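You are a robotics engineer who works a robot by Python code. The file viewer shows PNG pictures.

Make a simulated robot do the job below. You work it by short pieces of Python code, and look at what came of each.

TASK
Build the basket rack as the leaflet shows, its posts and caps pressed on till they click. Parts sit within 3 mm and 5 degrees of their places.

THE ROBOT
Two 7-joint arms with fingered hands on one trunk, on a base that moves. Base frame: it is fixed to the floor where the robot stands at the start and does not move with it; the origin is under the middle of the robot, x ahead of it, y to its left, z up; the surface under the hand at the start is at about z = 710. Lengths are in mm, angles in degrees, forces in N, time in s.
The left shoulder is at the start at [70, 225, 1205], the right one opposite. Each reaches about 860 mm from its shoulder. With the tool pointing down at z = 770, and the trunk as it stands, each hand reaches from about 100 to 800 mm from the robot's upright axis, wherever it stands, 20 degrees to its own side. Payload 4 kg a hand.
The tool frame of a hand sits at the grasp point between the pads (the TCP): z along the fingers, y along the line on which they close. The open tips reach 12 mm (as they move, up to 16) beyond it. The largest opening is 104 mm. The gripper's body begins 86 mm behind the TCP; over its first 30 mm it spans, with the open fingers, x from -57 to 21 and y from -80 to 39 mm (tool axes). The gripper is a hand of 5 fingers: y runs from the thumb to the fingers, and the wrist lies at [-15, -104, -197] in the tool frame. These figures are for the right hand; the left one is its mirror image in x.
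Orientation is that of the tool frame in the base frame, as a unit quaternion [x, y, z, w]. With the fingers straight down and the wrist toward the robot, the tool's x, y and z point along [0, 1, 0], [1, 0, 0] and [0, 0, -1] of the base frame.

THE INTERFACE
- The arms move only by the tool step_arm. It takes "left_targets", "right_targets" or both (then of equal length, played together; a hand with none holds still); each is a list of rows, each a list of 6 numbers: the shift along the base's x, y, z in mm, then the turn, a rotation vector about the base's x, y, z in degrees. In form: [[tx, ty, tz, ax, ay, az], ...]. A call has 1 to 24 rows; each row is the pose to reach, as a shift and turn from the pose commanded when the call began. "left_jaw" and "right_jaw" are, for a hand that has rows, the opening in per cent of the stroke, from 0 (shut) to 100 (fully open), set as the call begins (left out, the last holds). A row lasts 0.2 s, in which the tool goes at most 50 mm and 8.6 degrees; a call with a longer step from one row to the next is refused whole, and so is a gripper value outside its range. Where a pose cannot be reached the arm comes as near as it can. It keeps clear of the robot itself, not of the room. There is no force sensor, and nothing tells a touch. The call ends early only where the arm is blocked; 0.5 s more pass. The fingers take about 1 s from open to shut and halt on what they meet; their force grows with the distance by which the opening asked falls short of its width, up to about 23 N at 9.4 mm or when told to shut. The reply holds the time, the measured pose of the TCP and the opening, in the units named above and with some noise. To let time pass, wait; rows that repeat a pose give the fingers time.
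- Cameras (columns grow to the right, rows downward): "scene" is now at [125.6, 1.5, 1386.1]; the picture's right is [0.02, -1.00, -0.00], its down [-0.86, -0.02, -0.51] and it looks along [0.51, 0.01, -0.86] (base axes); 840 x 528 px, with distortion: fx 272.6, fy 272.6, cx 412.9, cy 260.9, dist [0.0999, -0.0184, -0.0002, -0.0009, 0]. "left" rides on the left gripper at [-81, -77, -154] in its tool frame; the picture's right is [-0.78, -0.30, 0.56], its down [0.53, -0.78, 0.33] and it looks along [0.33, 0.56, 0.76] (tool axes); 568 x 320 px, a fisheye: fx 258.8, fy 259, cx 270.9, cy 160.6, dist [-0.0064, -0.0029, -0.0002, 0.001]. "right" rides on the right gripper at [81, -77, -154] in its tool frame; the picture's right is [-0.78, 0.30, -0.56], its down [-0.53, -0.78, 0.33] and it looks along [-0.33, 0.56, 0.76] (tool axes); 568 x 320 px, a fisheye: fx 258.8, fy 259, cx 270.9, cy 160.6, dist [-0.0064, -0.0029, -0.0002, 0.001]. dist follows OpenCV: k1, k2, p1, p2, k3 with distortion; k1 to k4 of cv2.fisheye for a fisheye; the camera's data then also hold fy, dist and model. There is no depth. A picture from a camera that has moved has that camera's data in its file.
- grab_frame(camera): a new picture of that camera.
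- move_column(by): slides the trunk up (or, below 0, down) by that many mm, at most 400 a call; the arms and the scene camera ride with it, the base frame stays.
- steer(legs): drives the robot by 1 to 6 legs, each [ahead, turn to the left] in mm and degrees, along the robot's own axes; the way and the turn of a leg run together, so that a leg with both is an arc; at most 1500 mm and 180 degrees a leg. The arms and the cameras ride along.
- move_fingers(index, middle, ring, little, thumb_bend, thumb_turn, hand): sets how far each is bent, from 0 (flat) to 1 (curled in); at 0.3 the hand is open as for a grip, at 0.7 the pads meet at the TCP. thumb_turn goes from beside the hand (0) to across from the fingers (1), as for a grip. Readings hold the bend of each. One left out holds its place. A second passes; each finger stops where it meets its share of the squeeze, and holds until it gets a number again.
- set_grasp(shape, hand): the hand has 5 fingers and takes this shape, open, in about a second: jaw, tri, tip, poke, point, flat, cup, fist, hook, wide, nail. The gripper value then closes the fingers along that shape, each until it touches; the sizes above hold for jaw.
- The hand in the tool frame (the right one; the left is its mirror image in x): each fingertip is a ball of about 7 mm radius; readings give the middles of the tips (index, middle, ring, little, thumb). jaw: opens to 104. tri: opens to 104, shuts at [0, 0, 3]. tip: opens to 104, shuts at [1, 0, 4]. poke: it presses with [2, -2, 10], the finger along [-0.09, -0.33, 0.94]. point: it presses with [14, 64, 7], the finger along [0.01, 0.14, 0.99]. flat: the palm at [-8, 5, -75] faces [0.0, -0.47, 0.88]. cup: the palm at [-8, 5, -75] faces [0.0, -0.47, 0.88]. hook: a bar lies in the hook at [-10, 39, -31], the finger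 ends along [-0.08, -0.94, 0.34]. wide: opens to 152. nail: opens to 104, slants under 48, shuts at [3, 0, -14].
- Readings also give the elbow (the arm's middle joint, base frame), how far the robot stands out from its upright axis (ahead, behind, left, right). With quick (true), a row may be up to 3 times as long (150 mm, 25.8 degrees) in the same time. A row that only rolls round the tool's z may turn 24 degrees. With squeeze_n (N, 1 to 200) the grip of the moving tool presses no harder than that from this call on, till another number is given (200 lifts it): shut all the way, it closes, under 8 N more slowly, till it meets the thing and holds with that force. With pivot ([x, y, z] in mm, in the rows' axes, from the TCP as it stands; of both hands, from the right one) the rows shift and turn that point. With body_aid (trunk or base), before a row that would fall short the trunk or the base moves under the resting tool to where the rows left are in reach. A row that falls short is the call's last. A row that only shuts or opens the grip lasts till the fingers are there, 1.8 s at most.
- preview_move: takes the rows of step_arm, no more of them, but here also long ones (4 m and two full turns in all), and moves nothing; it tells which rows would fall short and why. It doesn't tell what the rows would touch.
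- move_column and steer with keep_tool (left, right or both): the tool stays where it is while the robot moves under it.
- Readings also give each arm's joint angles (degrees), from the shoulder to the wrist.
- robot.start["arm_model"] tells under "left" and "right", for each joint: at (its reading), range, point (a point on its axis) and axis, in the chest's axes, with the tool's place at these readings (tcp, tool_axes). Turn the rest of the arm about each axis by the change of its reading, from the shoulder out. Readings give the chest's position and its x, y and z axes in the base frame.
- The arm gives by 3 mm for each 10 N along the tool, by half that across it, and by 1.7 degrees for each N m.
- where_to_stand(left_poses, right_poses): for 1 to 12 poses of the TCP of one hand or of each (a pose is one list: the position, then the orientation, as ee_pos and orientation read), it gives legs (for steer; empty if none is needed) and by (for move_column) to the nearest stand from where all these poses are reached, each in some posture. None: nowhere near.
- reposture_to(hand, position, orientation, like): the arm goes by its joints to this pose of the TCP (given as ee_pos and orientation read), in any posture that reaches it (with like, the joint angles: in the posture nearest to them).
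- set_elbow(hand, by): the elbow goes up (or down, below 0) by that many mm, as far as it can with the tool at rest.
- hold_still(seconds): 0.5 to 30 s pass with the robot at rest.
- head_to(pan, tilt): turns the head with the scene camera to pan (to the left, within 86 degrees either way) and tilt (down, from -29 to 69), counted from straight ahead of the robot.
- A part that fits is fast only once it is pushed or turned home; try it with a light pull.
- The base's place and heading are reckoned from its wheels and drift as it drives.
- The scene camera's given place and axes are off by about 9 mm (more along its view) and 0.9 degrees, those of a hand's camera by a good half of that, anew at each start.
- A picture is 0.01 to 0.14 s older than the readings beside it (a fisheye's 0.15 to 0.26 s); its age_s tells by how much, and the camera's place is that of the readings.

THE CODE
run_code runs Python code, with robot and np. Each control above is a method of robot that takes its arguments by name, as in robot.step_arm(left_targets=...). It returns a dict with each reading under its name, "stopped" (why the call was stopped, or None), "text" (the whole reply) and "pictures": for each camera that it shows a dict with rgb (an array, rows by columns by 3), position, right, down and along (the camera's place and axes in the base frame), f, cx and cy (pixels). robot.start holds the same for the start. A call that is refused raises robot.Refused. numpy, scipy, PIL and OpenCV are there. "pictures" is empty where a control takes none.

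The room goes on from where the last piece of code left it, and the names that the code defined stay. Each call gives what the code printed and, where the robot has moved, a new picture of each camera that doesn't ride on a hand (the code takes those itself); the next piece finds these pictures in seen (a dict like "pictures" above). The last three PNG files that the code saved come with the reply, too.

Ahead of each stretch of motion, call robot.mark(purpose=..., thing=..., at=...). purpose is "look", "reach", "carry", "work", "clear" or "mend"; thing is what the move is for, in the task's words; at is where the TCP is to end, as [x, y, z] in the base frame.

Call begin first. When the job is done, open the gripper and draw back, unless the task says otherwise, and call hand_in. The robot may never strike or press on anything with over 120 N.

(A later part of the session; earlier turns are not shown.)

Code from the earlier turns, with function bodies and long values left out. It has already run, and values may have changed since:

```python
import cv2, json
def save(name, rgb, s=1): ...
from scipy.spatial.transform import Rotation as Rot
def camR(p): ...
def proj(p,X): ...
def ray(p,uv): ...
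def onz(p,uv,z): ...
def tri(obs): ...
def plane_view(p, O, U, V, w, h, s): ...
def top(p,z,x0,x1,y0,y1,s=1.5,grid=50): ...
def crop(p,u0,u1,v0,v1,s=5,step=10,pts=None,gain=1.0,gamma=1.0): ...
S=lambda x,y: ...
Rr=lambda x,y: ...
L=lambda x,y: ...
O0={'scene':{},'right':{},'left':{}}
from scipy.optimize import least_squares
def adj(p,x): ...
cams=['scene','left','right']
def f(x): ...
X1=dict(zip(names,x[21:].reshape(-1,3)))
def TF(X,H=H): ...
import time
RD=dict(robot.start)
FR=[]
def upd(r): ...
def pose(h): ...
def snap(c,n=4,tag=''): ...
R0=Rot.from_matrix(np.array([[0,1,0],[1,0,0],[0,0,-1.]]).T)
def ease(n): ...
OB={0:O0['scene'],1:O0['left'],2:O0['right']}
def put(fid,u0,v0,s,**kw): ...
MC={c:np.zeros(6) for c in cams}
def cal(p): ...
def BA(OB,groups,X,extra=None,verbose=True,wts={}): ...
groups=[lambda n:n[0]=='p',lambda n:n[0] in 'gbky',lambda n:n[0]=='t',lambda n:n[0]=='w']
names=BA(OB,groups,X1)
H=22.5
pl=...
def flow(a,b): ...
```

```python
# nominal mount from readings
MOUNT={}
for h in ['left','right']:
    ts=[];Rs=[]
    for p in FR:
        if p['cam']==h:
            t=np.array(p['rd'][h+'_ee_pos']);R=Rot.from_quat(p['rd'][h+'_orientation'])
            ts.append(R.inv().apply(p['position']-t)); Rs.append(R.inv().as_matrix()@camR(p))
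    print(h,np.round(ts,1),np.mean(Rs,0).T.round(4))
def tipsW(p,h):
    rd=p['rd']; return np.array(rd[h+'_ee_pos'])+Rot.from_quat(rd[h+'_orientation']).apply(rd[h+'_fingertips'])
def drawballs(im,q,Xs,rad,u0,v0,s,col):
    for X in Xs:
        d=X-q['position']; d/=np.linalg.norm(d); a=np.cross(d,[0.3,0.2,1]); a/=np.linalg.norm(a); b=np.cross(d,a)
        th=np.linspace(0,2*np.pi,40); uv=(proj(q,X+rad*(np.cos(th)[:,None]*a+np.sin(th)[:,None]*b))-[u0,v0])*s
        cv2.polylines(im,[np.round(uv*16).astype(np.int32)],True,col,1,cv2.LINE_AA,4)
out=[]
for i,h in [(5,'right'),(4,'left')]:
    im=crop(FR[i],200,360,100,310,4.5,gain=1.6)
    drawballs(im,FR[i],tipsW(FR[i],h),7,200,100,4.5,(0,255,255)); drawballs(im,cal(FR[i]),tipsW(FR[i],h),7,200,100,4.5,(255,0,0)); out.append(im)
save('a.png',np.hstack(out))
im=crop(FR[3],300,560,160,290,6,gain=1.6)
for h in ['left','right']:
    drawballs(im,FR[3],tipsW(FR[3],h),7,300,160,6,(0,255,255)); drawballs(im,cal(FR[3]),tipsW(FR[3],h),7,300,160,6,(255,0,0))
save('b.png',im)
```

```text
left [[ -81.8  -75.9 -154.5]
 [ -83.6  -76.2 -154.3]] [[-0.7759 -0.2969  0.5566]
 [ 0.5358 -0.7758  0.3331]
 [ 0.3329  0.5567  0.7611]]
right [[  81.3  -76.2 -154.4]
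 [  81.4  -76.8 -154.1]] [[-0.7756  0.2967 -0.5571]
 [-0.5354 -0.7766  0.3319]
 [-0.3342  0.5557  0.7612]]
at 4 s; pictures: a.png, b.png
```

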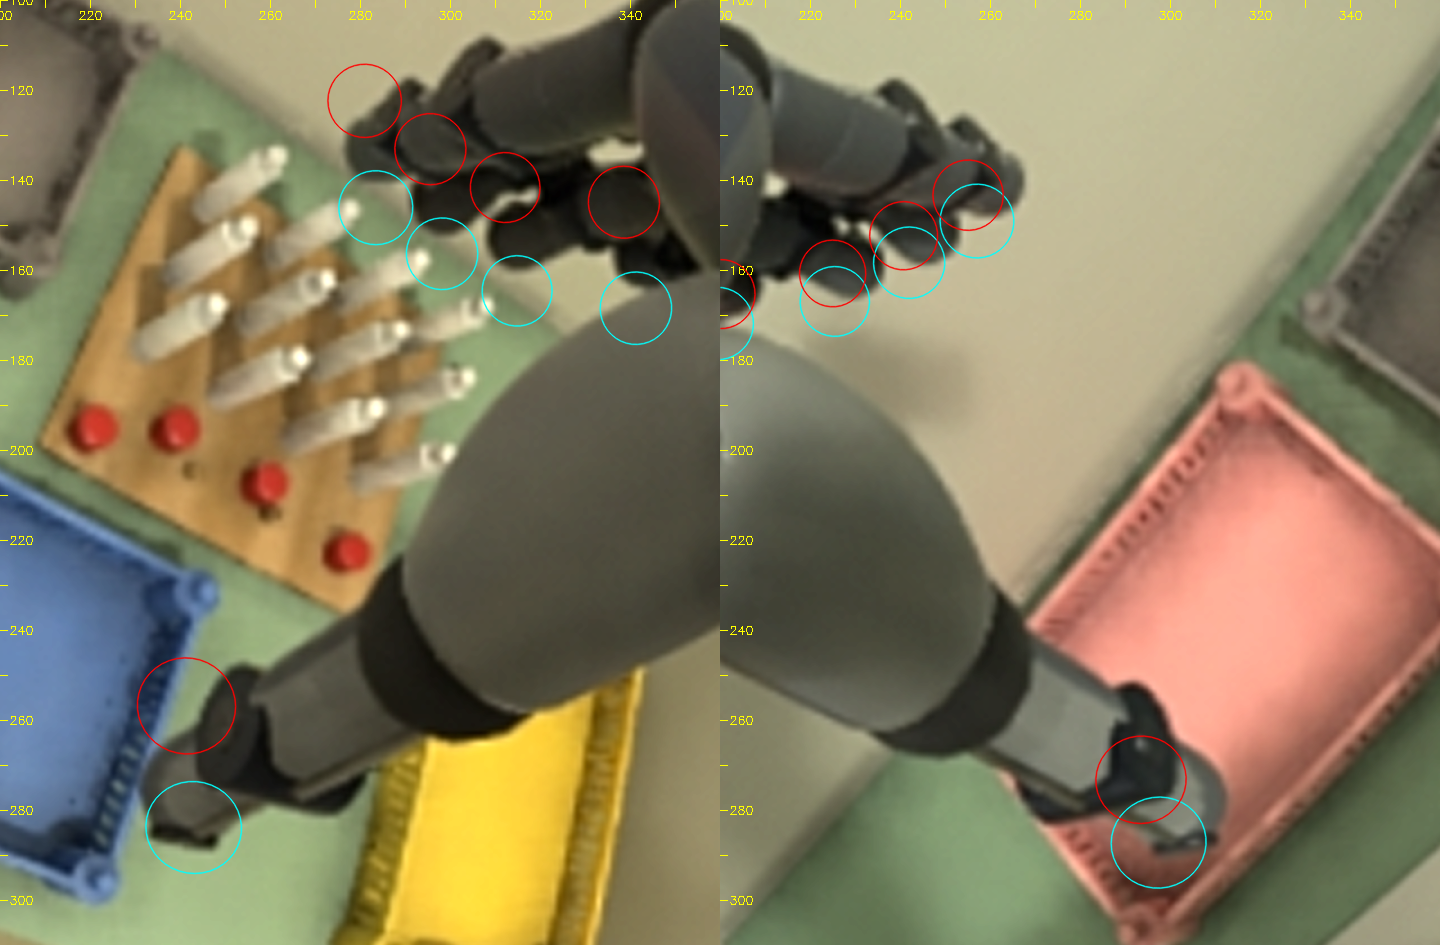

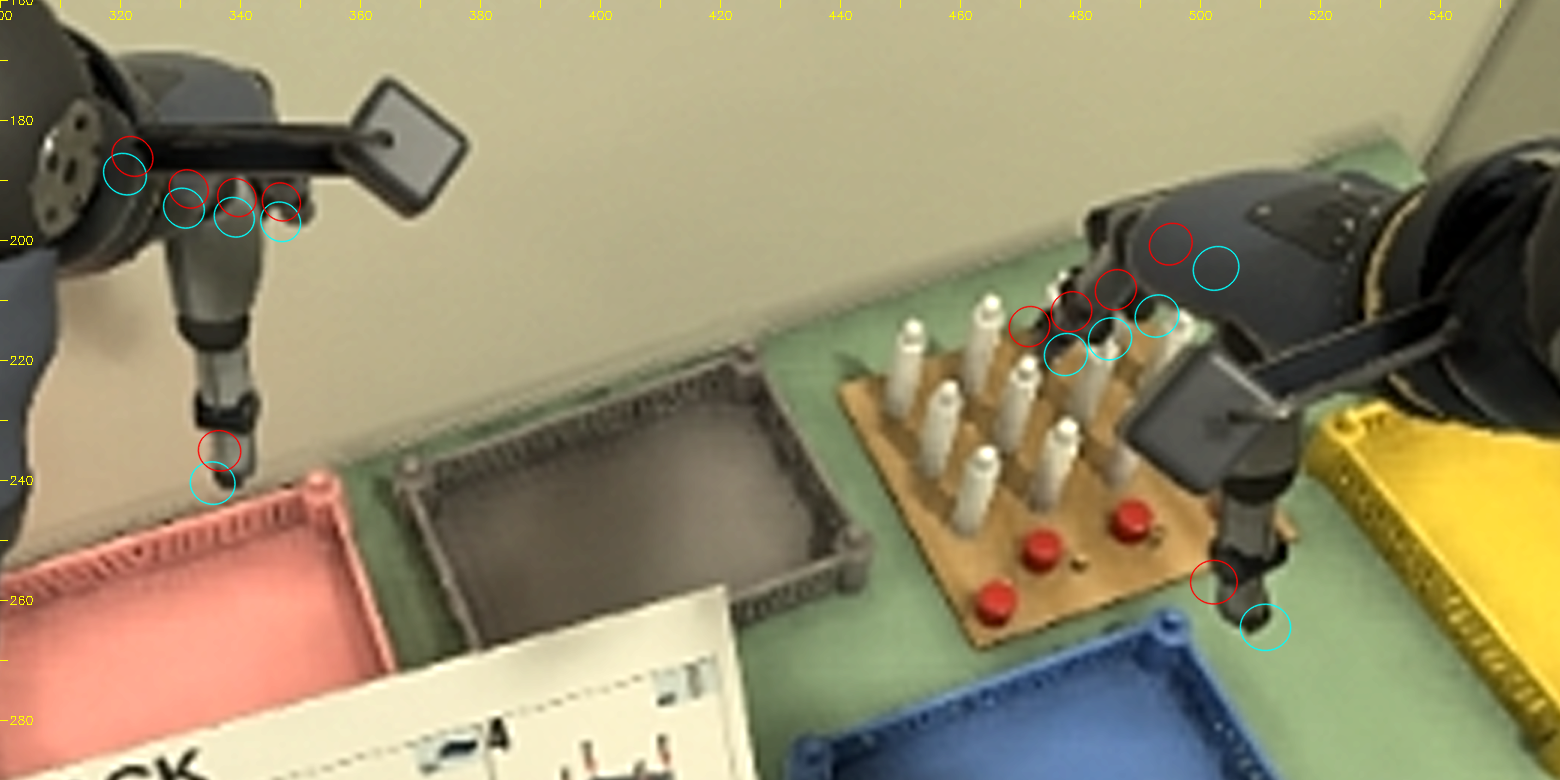

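```python
robot.mark(purpose='reach',thing='grey basket',at=[575,-145,1093])
r=upd(robot.steer(legs=[[0,-56],[210,0],[0,78.3]])); print(r['text'])
for c in cams: snap(c,6,'stand')
save('a.png',crop(FR[-2],0,568,0,320,2.5,gain=1.2,step=20)); save('b.png',crop(FR[-1],0,568,0,320,2.5,gain=1.2,step=20))
```

```text
time_s: 11.6
left_ee_pos: [529.6, 155.5, 1078.6]
left_orientation: [0.571, 0.821, 0.0, 0.0]
left_gripper_width: 103.8
left_shape: jaw
left_bend: [0.3, 0.3, 0.3, 0.3, 0.3, 0.97]
left_fingertips: [[-6.1, 57.6, 3.5], [11.0, 59.4, 3.7], [28.5, 60.2, 0.6], [43.3, 56.9, -18.7], [-0.1, -59.3, 2.4]]
left_joint angles: [21.2, 10.6, -16.4, 125.4, 5.5, -107.1, 20.4]
left_elbow: [219.7, 165.4, 1048.1]
right_ee_pos: [578.8, -158.6, 1092.9]
right_orientation: [0.406, 0.914, -0.001, 0.001]
right_gripper_width: 103.1
right_shape: jaw
right_bend: [0.3, 0.3, 0.3, 0.3, 0.3, 0.97]
right_fingertips: [[5.7, 57.9, 3.3], [-11.5, 58.9, 3.9], [-28.3, 59.3, -0.1], [-43.5, 57.5, -19.0], [0.1, -58.7, 1.6]]
right_joint angles: [24.4, 34.2, -26.1, 136.4, 35.2, -98.8, 27.9]
right_elbow: [452.2, -474.1, 1099.8]
trunk travel left (down, up): [-840.0, 100.0]
robot x, y, heading: [123.3, -169.6, 20.5]
stands out: [569.0, 270.0, 342.0, 480.0]
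chest position: [123.0, -167.2, 1344.9]
chest axes: [[0.938, 0.3466, 0.0], [-0.3466, 0.938, 0.0006], [0.0002, -0.0005, 1.0]]
head pan, tilt: [1.2, 59.5]
at 12 s; pictures: scene, a.png, b.png
```

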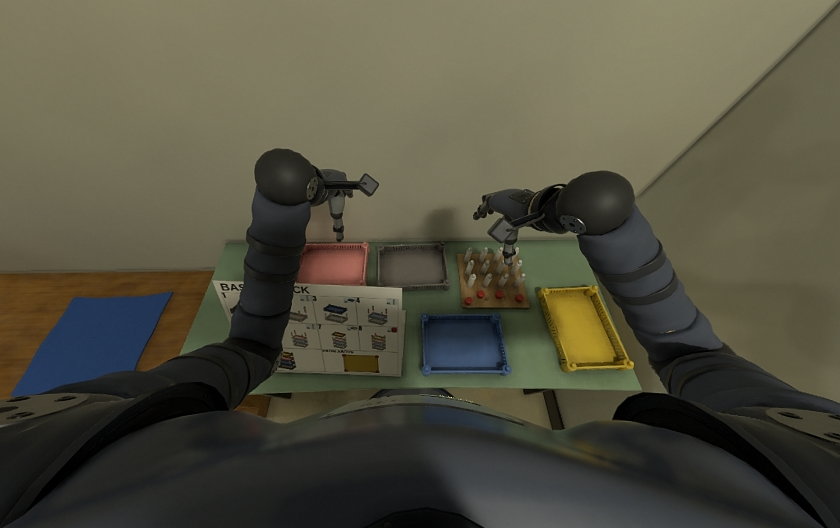

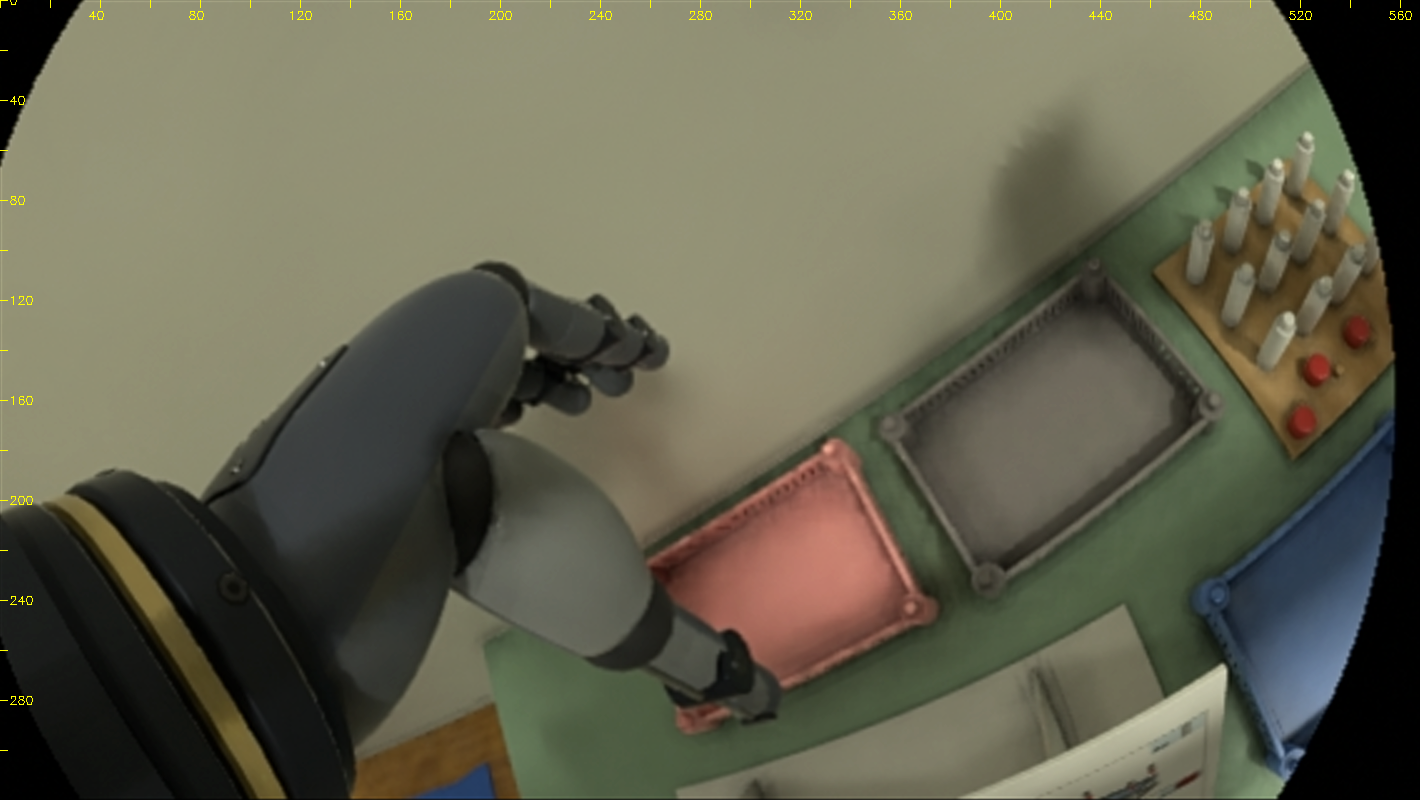

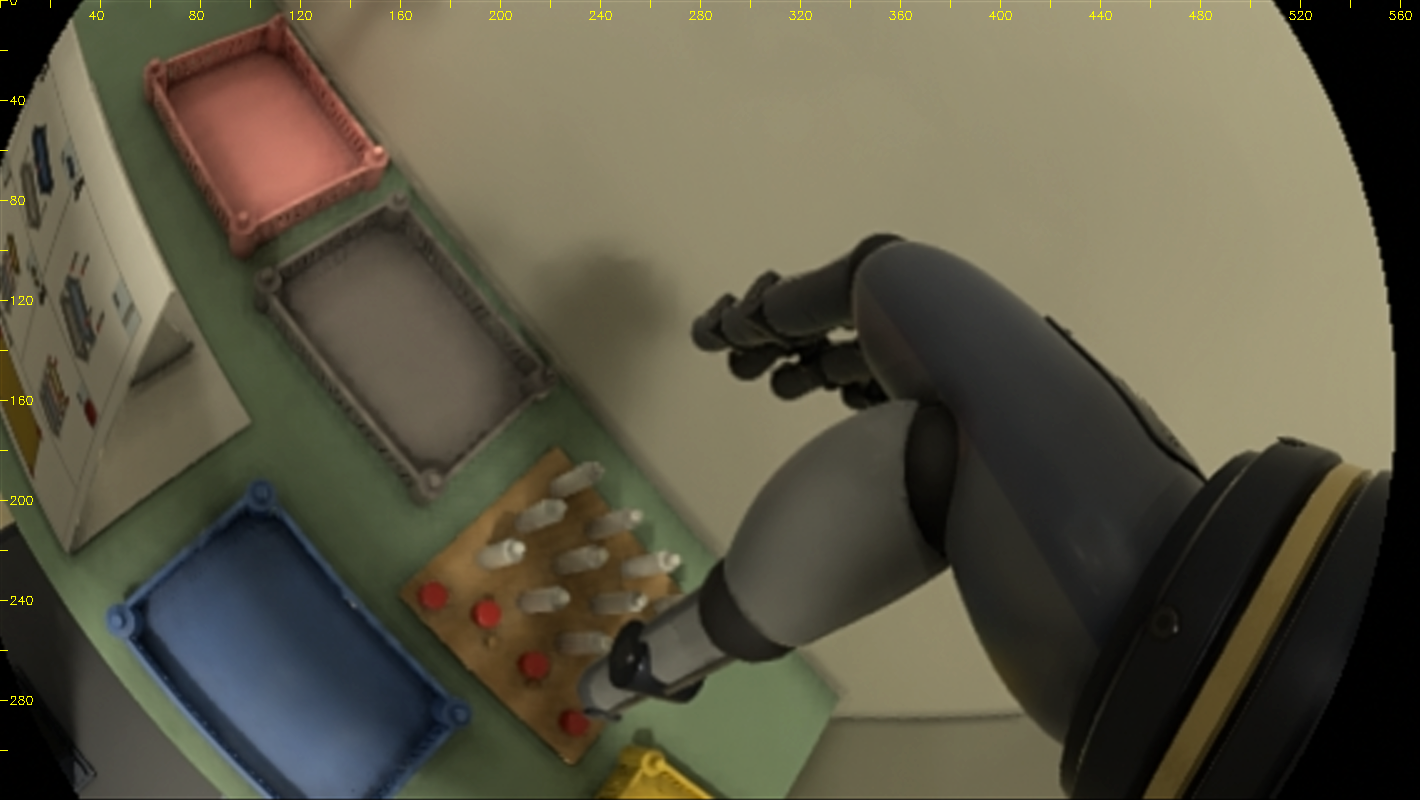

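```python
save('a.png',crop(FR[6],290,650,225,400,4,gain=1.4))
save('b.png',crop(FR[8],30,350,0,320,4,gain=1.5))
save('c.png',crop(FR[7],260,560,40,320,4.5,gain=1.4))
```

```text
at 12 s; pictures: a.png, b.png, c.png
```

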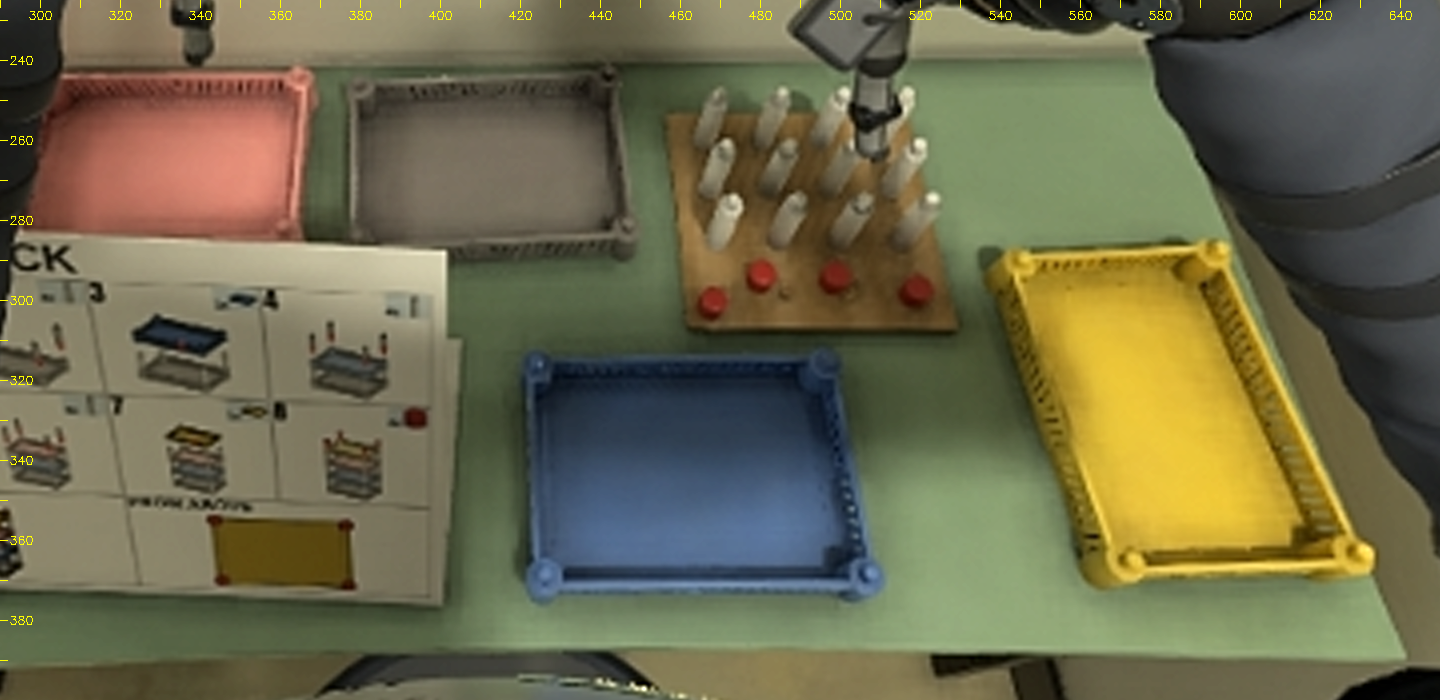

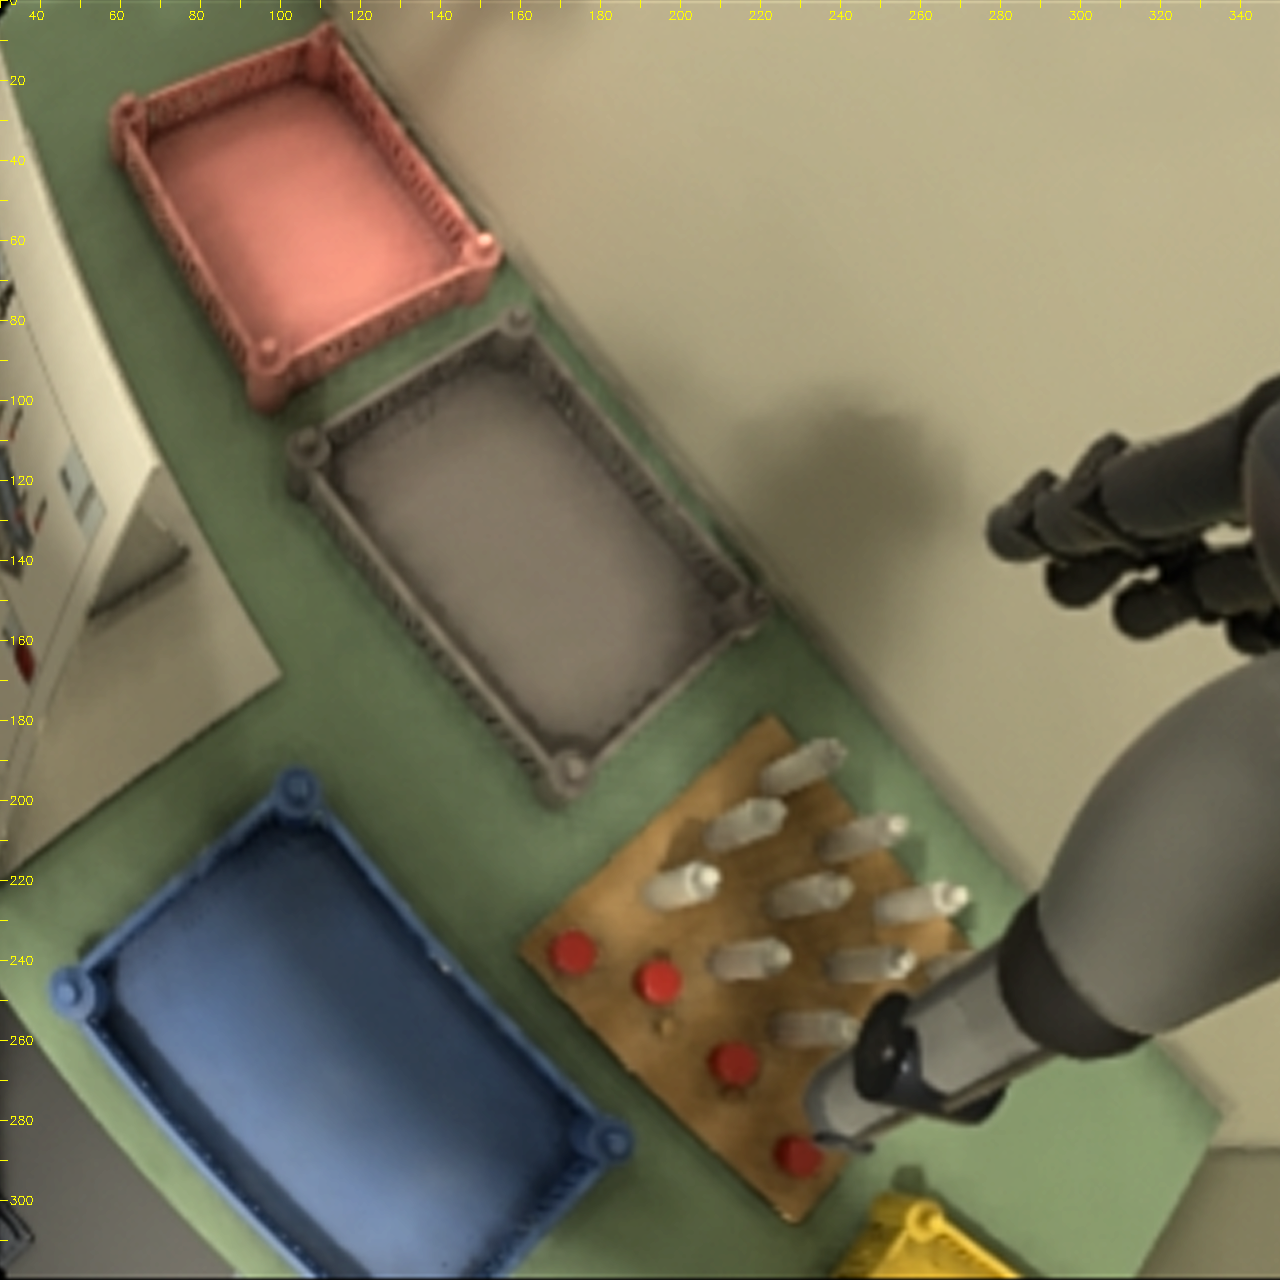

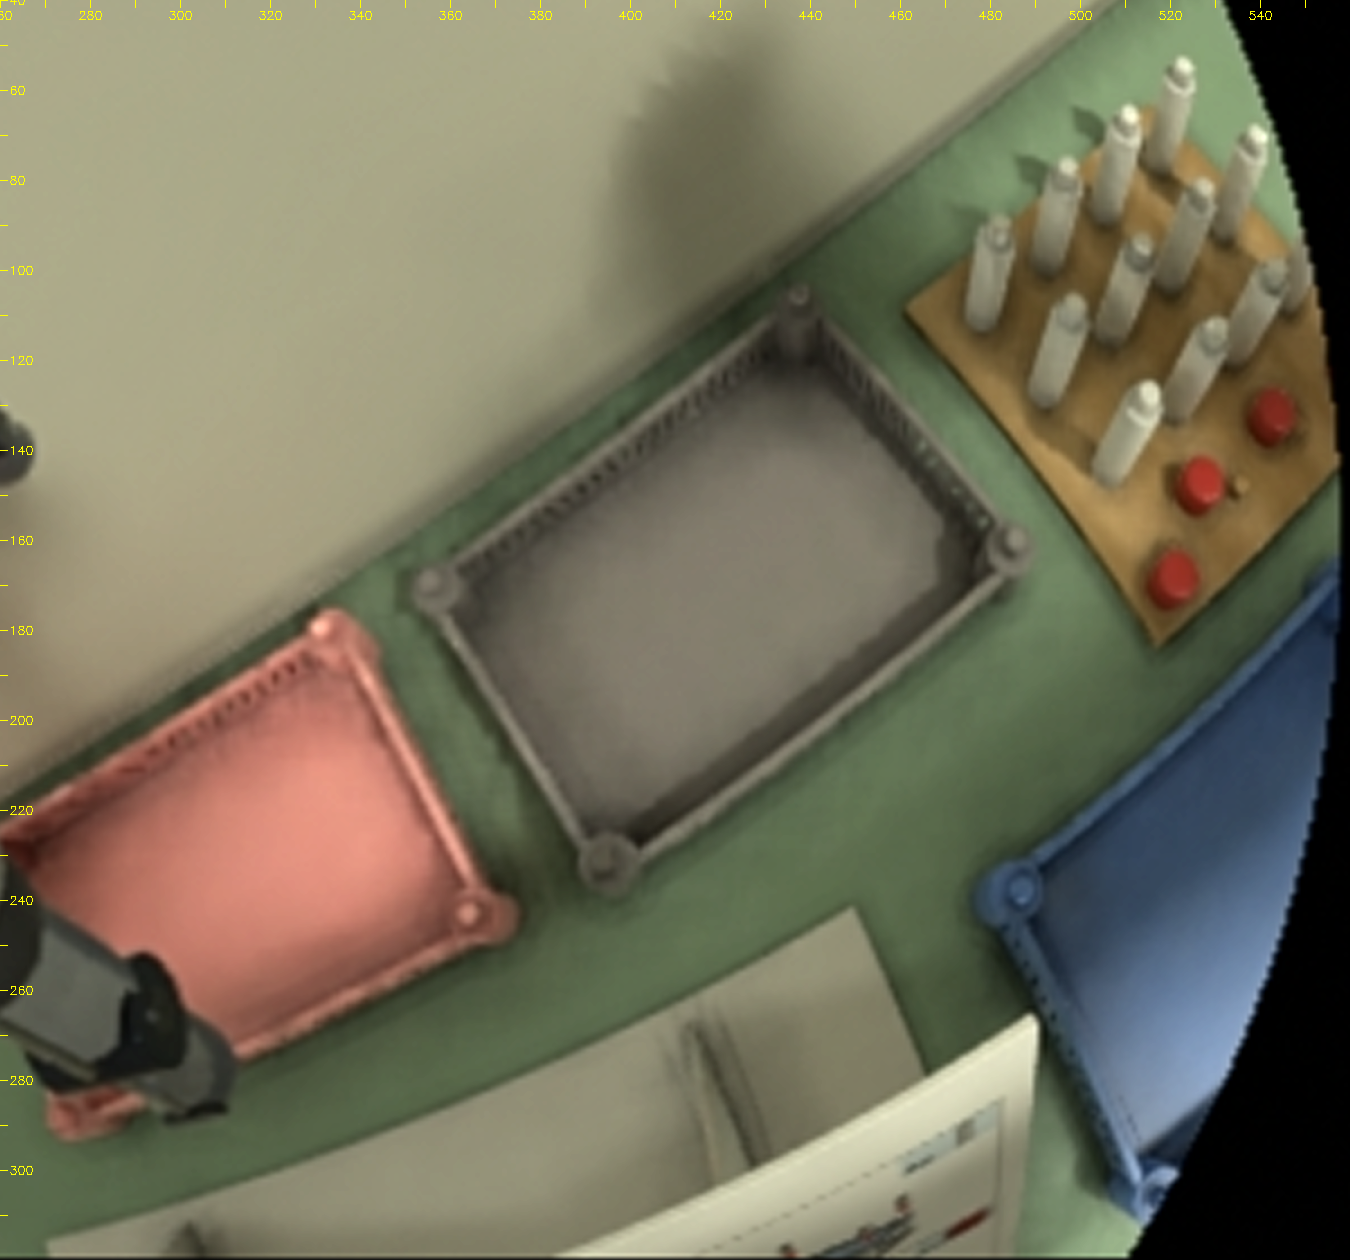

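```python
put(6,290,225,4,p20=(720,93),p21=(782,93),p22=(844,93),p23=(907,93),p10=(726,145),p11=(790,144),p13=(919,144),p00=(733,200),p01=(799,199),p02=(866,199),p03=(933,198),gBL=(360,87),gBR=(609,70),gFR=(626,223),kBR=(299,75),bBL=(536,360),bBR=(825,357),bFL=(546,577),bFR=(870,573),yBL=(1025,260),yBR=(1216,247),yFL=(1131,560),yFR=(1358,551),wBL=(667,114),wFL=(685,329),wFR=(958,330),leafTR=(447,251),foot=(461,339),leafBR=(443,606),tFR=(1406,657))
put(8,30,0,4,p20=(838,747),p21=(899,824),p22=(959,894),p10=(775,811),p11=(843,885),p12=(906,960),p00=(709,877),p01=(781,954),gBL=(520,316),gBR=(759,604),gFL=(312,444),gFR=(574,772),kBR=(485,241),kFR=(268,348),kFL=(128,102),kBL=(327,30),bBL=(296,785),bBR=(617,1142),bFL=(68,994),yBL=(927,1219),wBL=(771,714),wFL=(517,949),foot=(281,677),leafTR=(156,466),tBR=(1223,1119))
put(7,260,40,4.5,p20=(1000,223),p21=(1068,165),p22=(1129,112),p23=(1183,64),p10=(1073,302),p11=(1141,242),p12=(1203,186),p13=(1256,133),p00=(1150,391),p01=(1216,325),gBL=(431,582),gBR=(800,294),gFL=(605,863),gFR=(1015,541),kBR=(322,628),kFR=(468,913),bBL=(1022,890),wBL=(904,309),wFL=(1159,643),foot=(853,906),leafTR=(1038,1022))
EP={i:0 for i in range(6)}; ET={0:np.zeros(3)}; DF={}
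def epo(q,e):
    R=Rot.from_euler('z',e[2],degrees=True); q=dict(q)
    q['position']=R.apply(q['position']-[500,0,0])+[500+e[0],e[1],0]
    for k in('right','down','along'): q[k]=R.apply(q[k])
    return q
def cal(p):
    q=adj(p,MC[p['cam']])
    if p['id'] in EP: q=epo(q,ET[EP[p['id']]])
    return q
TIPOB=[(5,'right',0,(284,133)),(5,'right',1,(299,144.5)),(5,'right',2,(315,153)),(5,'right',4,(241,277)),(1,'left',0,(260.5,141)),(1,'left',1,(246,151.5)),(1,'left',2,(229.5,158.5)),(1,'left',4,(303,280))]
from scipy.sparse import lil_matrix
def BA(OB,groups,X,fs=(0.5,0.08),tipsig=4,extra=None):
    cnt={}
    for o in OB.values():
        for n in o: cnt[n]=cnt.get(n,0)+1
    grp=lambda n: next((i for i,g in enumerate(groups) if g(n)),None)
    names=[n for n in sorted(cnt) if cnt[n]>1 or grp(n) is not None]
    for n in names:
        if n not in X:
            ob=[(cal(FR[i]),OB[i][n]) for i in OB if n in OB[i]]
            X[n]=tri(ob)[0] if len(ob)>1 else onz(ob[0][0],ob[0][1],765)
    G=len(groups); ids=list(OB); eps=sorted(ET); o1=18+G; o2=o1+3*len(eps); o3=o2+6*len(ids); gi=[grp(n) for n in names]
    idx={i:[names.index(n) for n in OB[i] if n in names] for i in ids}; uvs={i:np.array([OB[i][n] for n in OB[i] if n in names]) for i in ids}
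    def camof(x,k):
        i=ids[k]; ci=cams.index(FR[i]['cam']); q=adj(FR[i],x[6*ci:6*ci+6]+x[o2+6*k:o2+6*k+6])
        if i in EP: j=eps.index(EP[i]); q=epo(q,x[o1+3*j:o1+3*j+3])
        return q
    def f(x):
        r=[]; Y=x[o3:].reshape(-1,3)
        for k,i in enumerate(ids):
            r.append(((proj(camof(x,k),Y[idx[i]])-uvs[i])/0.35).ravel()); r.append(x[o2+6*k:o2+6*k+6]/np.repeat(fs,3))
        for i,c in enumerate(cams):
            r.append(x[6*i:6*i+6]/np.repeat((6,0.55) if c=='scene' else (3.3,0.3),3))
        r.append(x[o1:o2]/np.tile([8,8,1],len(eps)))
        r.append([(Y[k,2]-x[18+g])/0.2 for k,g in enumerate(gi) if g is not None])
        for i,h,k,uv in TIPOB:
            ci=cams.index(h); r.append((proj(adj(FR[i],x[6*ci:6*ci+6]),tipsW(FR[i],h)[k])-uv)/tipsig)
        if extra: r.append(extra(dict(zip(names,Y))))
        return np.concatenate(r)
    x0=np.r_[np.concatenate([MC[c] for c in cams]),[np.mean([X[n][2] for n in names if grp(n)==g]) for g in range(G)],np.concatenate([ET[e] for e in eps]),np.zeros(6*len(ids)),np.concatenate([X[n] for n in names])]
    sol=least_squares(f,x0,loss='soft_l1',f_scale=2,max_nfev=25); x=sol.x
    for i,c in enumerate(cams): MC[c]=x[6*i:6*i+6].copy()
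    for j,e in enumerate(eps): ET[e]=x[o1+3*j:o1+3*j+3].copy()
    X.update(zip(names,x[o3:].reshape(-1,3)))
    sd=np.sqrt(np.diag(np.linalg.inv(sol.jac.T@sol.jac)))
    print(x[:18].reshape(3,6).round(2),'\nsd',sd[:18].reshape(3,6).round(2),'\nz',x[18:o1].round(1),sd[18:o1].round(1),'ep',x[o1:o2].round(2),'rms',np.sqrt(np.mean(sol.fun**2)).round(2))
    for k,i in enumerate(ids):
        e=proj(camof(x,k),x[o3:].reshape(-1,3)[idx[i]])-uvs[i]; DF[i]=x[o2+6*k:o2+6*k+6]
        print(i,FR[i]['cam'],DF[i].round(2),'rms',np.sqrt((e**2).mean()).round(2),[names[j] for j,v in zip(idx[i],e) if np.abs(v).max()>1.1])
    return names
np.set_printoptions(suppress=True,linewidth=160)
t=time.time(); names=BA(OB,groups,X1); print(time.time()-t)
for n in names: print(n,X1[n].round(1),TF(X1[n],H).round(1))
```

```text
[[ -1.5    3.72 -24.93  -0.59   0.18   0.11]
 [ -3.78   4.52  -4.39  -0.33   0.49  -0.05]
 [ -2.68   8.52   1.54  -0.82   0.65  -0.02]] 
sd [[2.09 1.91 2.22 0.13 0.15 0.15]
 [1.3  1.24 2.16 0.14 0.13 0.14]
 [1.24 1.28 1.93 0.13 0.14 0.14]] 
z [798.4 761.5 714.6 722.3] [2.4 2.5 3.6 2.7] ep [ 7.68 -0.87 -0.43] rms 0.98
0 scene [-0.04 -0.1   0.15  0.05  0.    0.01] rms 0.38 ['gFR', 'yFR']
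1 left [-0.01 -0.41 -0.35 -0.01  0.02 -0.1 ] rms 0.45 ['gFR']
2 right [-0.43 -0.01  0.01 -0.04 -0.05  0.06] rms 0.31 ['gFR']
3 scene [ 0.   -0.07 -0.03 -0.01 -0.01 -0.04] rms 0.22 []
5 right [ 0.94  0.49 -0.03 -0.01  0.32 -0.01] rms 0.38 ['gFR']
4 left [-1.39  0.5  -0.36  0.02 -0.05  0.04] rms 0.28 []
6 scene [ 0.03  0.2  -0.19 -0.05  0.01  0.03] rms 0.36 ['gBL']
8 right [-0.33 -0.13 -0.   -0.   -0.05 -0.05] rms 0.45 ['gBR']
7 left [ 1.    0.1   0.63 -0.03  0.05  0.04] rms 0.23 []
9.983076333999634
bBL [481.6 -63.1 761.5] [ 420.8 -242.5  761.5]
bBR [ 563.2 -261.4  761.5] [ 420.3 -457.1  761.5]
bFL [ 347.5 -118.3  761.6] [ 275.8 -242.2  761.6]
bFR [ 428.2 -316.6  761.5] [ 274.4 -456.3  761.5]
foot [491.6   1.7 717.1] [ 454.9 -186.6  717.1]
gBL [659.1 163.4 761.5] [ 671.5 -101.3  761.5]
gBR [747.3 -32.2 761.5] [ 678.1 -315.8  761.5]
gFL [526.4 104.2 761.5] [ 526.2 -105.2  761.5]
gFR [614.8 -91.7 761.6] [ 532.9 -320.   761.6]
kBL [567.4 411.9 761.5] [681.8 163.4 761.5]
kBR [647.8 215.3 761.5] [680.8 -49.  761.5]
kFL [433.1 359.7 761.6] [537.8 166.6 761.6]
kFR [514.4 162.3 761.6] [537.4 -47.  761.6]
leafBR [309.9 -58.2 718.8] [ 264.  -172.4  718.8]
leafTR [453.2 -10.9 978.1] [ 414.5 -183.5  978.1]
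p00 [ 646.2 -161.9  798.4] [ 535.1 -396.9  798.4]
p01 [ 664.8 -208.   798.4] [ 534.6 -446.5  798.4]
p02 [ 682.3 -254.3  798.4] [ 533.1 -496.1  798.4]
p03 [ 701.3 -300.1  798.4] [ 533.1 -545.6  798.4]
p10 [ 690.6 -144.   798.4] [ 582.9 -397.3  798.4]
p11 [ 709.2 -190.2  798.4] [ 582.5 -447.1  798.4]
p12 [ 727.1 -236.6  798.4] [ 581.2 -496.8  798.4]
p13 [ 745.  -282.6  798.4] [ 580.2 -546.2  798.4]
p20 [ 735.1 -126.6  798.3] [ 630.7 -398.2  798.3]
p21 [ 753.4 -173.   798.4] [ 629.8 -448.1  798.4]
p22 [ 771.4 -218.9  798.4] [ 628.9 -497.5  798.4]
p23 [ 789.3 -264.9  798.4] [ 627.9 -546.8  798.4]
tBR [ 968.7 -476.1  714.6] [ 712.8 -810.5  714.6]
tFR [ 524.6 -655.1  714.6] [ 234.  -805.9  714.6]
wBL [748.4 -89.9 722.3] [ 657.  -369.5  722.3]
wFL [ 565.1 -162.5  722.3] [ 459.9 -366.4  722.3]
wFR [ 640.9 -354.8  722.3] [ 456.4 -573.   722.3]
yBL [ 697.1 -379.   761.5] [ 499.  -616.9  761.5]
yBR [ 759.7 -510.   761.5] [ 506.7 -761.9  761.5]
yFL [ 502.6 -471.5  761.5] [ 283.9 -627.9  761.5]
yFR [ 565.3 -603.4  761.6] [ 291.3 -773.8  761.6]
at 12 s; pictures: none, as the robot has not moved
```

```python
RH=Rot.from_euler('z',H,degrees=True)
def B(a,l=None,z=None): return RH.apply(np.array(a if l is None else [a,l,z],float))
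def T(X): return RH.inv().apply(X)
def ori(yaw,rv=(0,0,0)): return Rot.from_rotvec(np.radians(B(rv)))*Rot.from_euler('z',H+yaw,degrees=True)*R0
def tpose(h):
    p,R=pose(h); M=(RH.inv()*R).as_matrix(); return T(p).round(1),round(np.degrees(np.arctan2(M[1,1],M[0,1])),2),np.degrees(M[:2,2]).round(2)
def show(*hs):
    for h in hs or ('left','right'):
        print(h,*tpose(h),'w',RD[h+'_gripper_width'],'elbow',T(RD[h+'_elbow']).round(0),'q',RD[h+'_joint angles'],'t',RD['time_s'])
def mkpath(h,wps,blend=25,start=None):
    """dense path through waypoints [(pos_base,Rot)], corners rounded"""
    p0,R_0=start or pose(h); ps=[p0]+[np.array(w[0],float) for w in wps]; Rs=[R_0]+[w[1] for w in wps]
    rv=[np.zeros(3)]
    for R in Rs[1:]:
        v=np.degrees((R*R_0.inv()).as_rotvec()); n=np.linalg.norm(v)
        if n>90 and np.linalg.norm(v*(1-360/n)-rv[-1])<np.linalg.norm(v-rv[-1]): v=v*(1-360/n)
        rv.append(v)
    K=np.hstack([np.array(ps)-p0,np.array(rv)]); W=np.array([1,1,1,5,5,5.])
    out=[K[0]]
    for i in range(1,len(K)-1):
        d0=np.linalg.norm((K[i]-K[i-1])*W); d1=np.linalg.norm((K[i+1]-K[i])*W)
        b=blend[i-1] if np.ndim(blend) else blend
        A=K[i]+(K[i-1]-K[i])*min(.5,b/max(d0,1e-6)); C=K[i]+(K[i+1]-K[i])*min(.5,b/max(d1,1e-6))
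        for t in np.linspace(0,1,12): out.append((1-t)**2*A+2*t*(1-t)*K[i]+t*t*C)
    out.append(K[-1]); out=np.array(out)
    dd=np.diff(out,axis=0); ds=np.maximum(np.linalg.norm(dd[:,:3],axis=1),np.linalg.norm(dd[:,3:],axis=1)*5.3)+1e-9
    return out,np.r_[0,np.cumsum(ds)]
def prof(n):
    k=np.arange(n)+.5; r=min(3.,n/2); v=np.minimum(1,np.minimum(k,n-k)/r)*.88+.12; return np.cumsum(v)/v.sum()
def nrows(Lg,v):
    n=1
    while np.diff(np.r_[0,prof(n)]).max()*Lg>v: n+=1
    return n
def rows_of(pa,n):
    out,s=pa; u=prof(n)*s[-1]; return np.stack([np.interp(u,s,out[:,j]) for j in range(6)],1)
def go(right=None,left=None,v=42,blend=25,rj=None,lj=None,nmin=2,dry=False,**kw):
    pas={h:mkpath(h,w,blend) for h,w in (('right',right),('left',left)) if w}
    n=max([nmin]+[nrows(p[1][-1],v) for p in pas.values()])
    rows={h:rows_of(p,n) for h,p in pas.items()}
    if dry:
        st=max(1,int(np.ceil(n/24))); sel=list(range(n-1,-1,-st))[::-1]
        print(n,'rows:',robot.preview_move(**{h+'_targets':r[sel].round(3).tolist() for h,r in rows.items()})['text']); return rows
    prev={h:np.zeros(6) for h in rows}; nch=int(np.ceil(n/24)); b=np.round(np.linspace(0,n,nch+1)).astype(int)
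    for c in range(nch):
        a={}
        for h,r in rows.items():
            rr=r[b[c]:b[c+1]].copy(); Rp=Rot.from_rotvec(np.radians(prev[h][3:]))
            rr[:,:3]-=prev[h][:3]; rr[:,3:]=np.degrees((Rot.from_rotvec(np.radians(rr[:,3:]))*Rp.inv()).as_rotvec())
            a[h+'_targets']=rr.round(3).tolist(); prev[h]=r[b[c+1]-1]
        if c==0:
            if rj is not None: a['right_jaw']=rj
            if lj is not None: a['left_jaw']=lj
        res=upd(robot.step_arm(**a,**kw))
        if res['stopped']: print(res['text']); break
    return res
def W_(a,l,z,yaw,rv=(0,0,0)): return (B(a,l,z),ori(yaw,rv))
def mark(purpose,thing,at): robot.mark(purpose=purpose,thing=thing,at=[round(float(v),1) for v in B(at)])
mark('reach','grey basket',[556,-237,790])
upd(robot.set_grasp(shape='tri',hand='right'))
print(RD['right_fingertips'],RD['right_bend'],RD['right_gripper_width'])
upd(robot.move_column(by=-90)); show()
p=snap('right',6,'tri open'); snap('left',6); snap('scene',6)
save('a.png',crop(p,0,568,0,320,2.5,gain=1.3,step=20))
go(right=[W_(556,-250,850,88)],left=[W_(580,70,985,-40)],dry=True);
```

```text
[[7.5, 58.0, 3.0], [-9.0, 58.8, 4.1], [-25.3, -8.2, -51.0], [-36.6, -9.7, -56.3], [0.1, -58.7, 1.6]] [0.31, 0.3, 0.92, 0.92, 0.3, 0.97] 101.9
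left [548.8 -59.8 988.8] -2.3 [0. 0.] w 103.8 elbow [269.  70. 956.] q [21.2, 10.5, -16.4, 125.4, 5.5, -107.2, 20.4] t 14.1
right [ 475.3 -368.2 1004.1] 19.7 [-0.   -0.16] w 101.9 elbow [ 235. -613. 1011.] q [24.4, 34.2, -25.9, 136.4, 35.3, -98.9, 27.9] t 14.1
12 rows: every row is in reach
left fingertips at the last pose, as now bent (base frame): [[562.0, 265.0, 982.0], [568.0, 281.0, 981.0], [574.0, 297.0, 985.0], [576.0, 312.0, 1004.0], [452.0, 305.0, 983.0]]
right fingertips at the last pose, as now bent (base frame): [[580.0, 34.0, 846.0], [596.0, 41.0, 845.0], [634.0, -15.0, 904.0], [645.0, -13.0, 910.0], [629.0, -74.0, 847.0]]
at 14 s; pictures: scene, a.png
```

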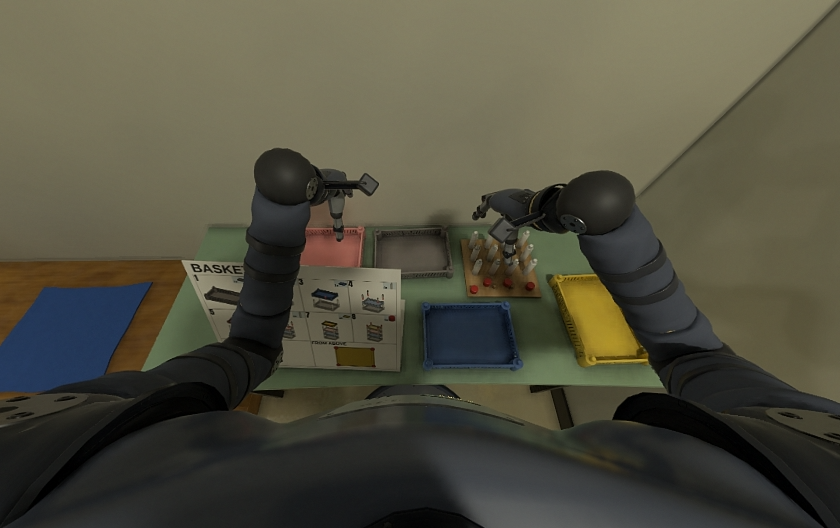

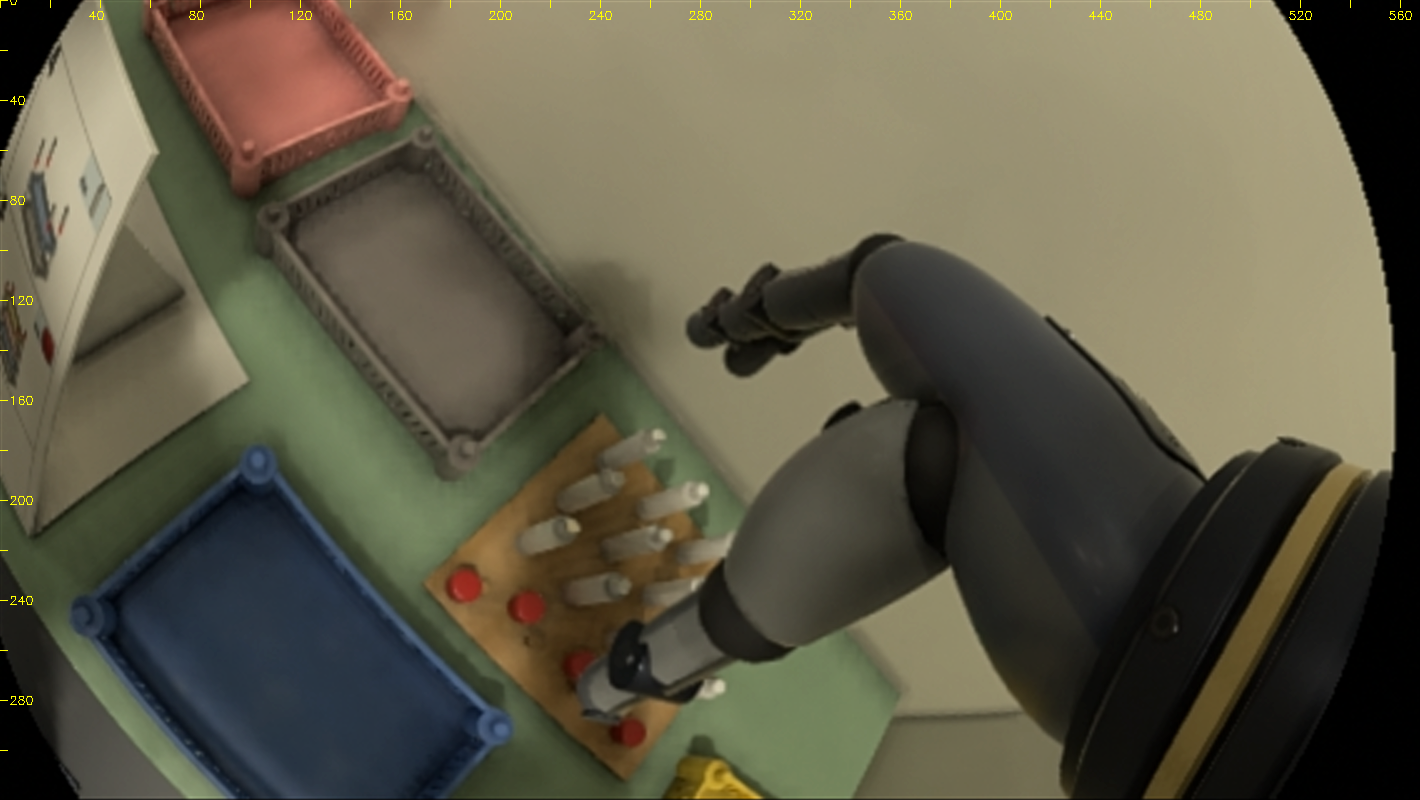

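```python
mark('reach','grey basket',[556,-237,738])
go(right=[W_(545,-265,900,82),W_(556,-237,800,88)],left=[W_(580,70,985,-40)],rj=0,blend=60); show()
print(RD['right_fingertips'])
p=snap('right',6,'over grey'); pl=snap('left',6); ps=snap('scene',6)
save('a.png',crop(p,0,568,0,320,2.5,gain=1.3,step=20)); save('b.png',crop(pl,0,568,0,320,2.5,gain=1.3,step=20))
```

```text
left [580.3  70.9 985.7] -39.91 [ 0.03 -0.11] w 103.8 elbow [ 260.  191. 1007.] q [22.2, 32.0, 1.9, 108.1, 53.7, -94.3, -21.4] t 17.2
right [ 555.  -234.8  801. ] 87.65 [ 0.31 -0.19] w 11.4 elbow [ 308. -513. 1002.] q [35.8, 16.0, -47.2, 76.0, 65.6, -70.0, -56.7] t 17.2
[[9.3, 7.6, 4.5], [-8.7, 13.3, 3.2], [-24.9, -6.8, -54.8], [-36.1, -8.5, -60.6], [0.1, -16.9, 3.0]]
at 17 s; pictures: scene, a.png, b.png
```

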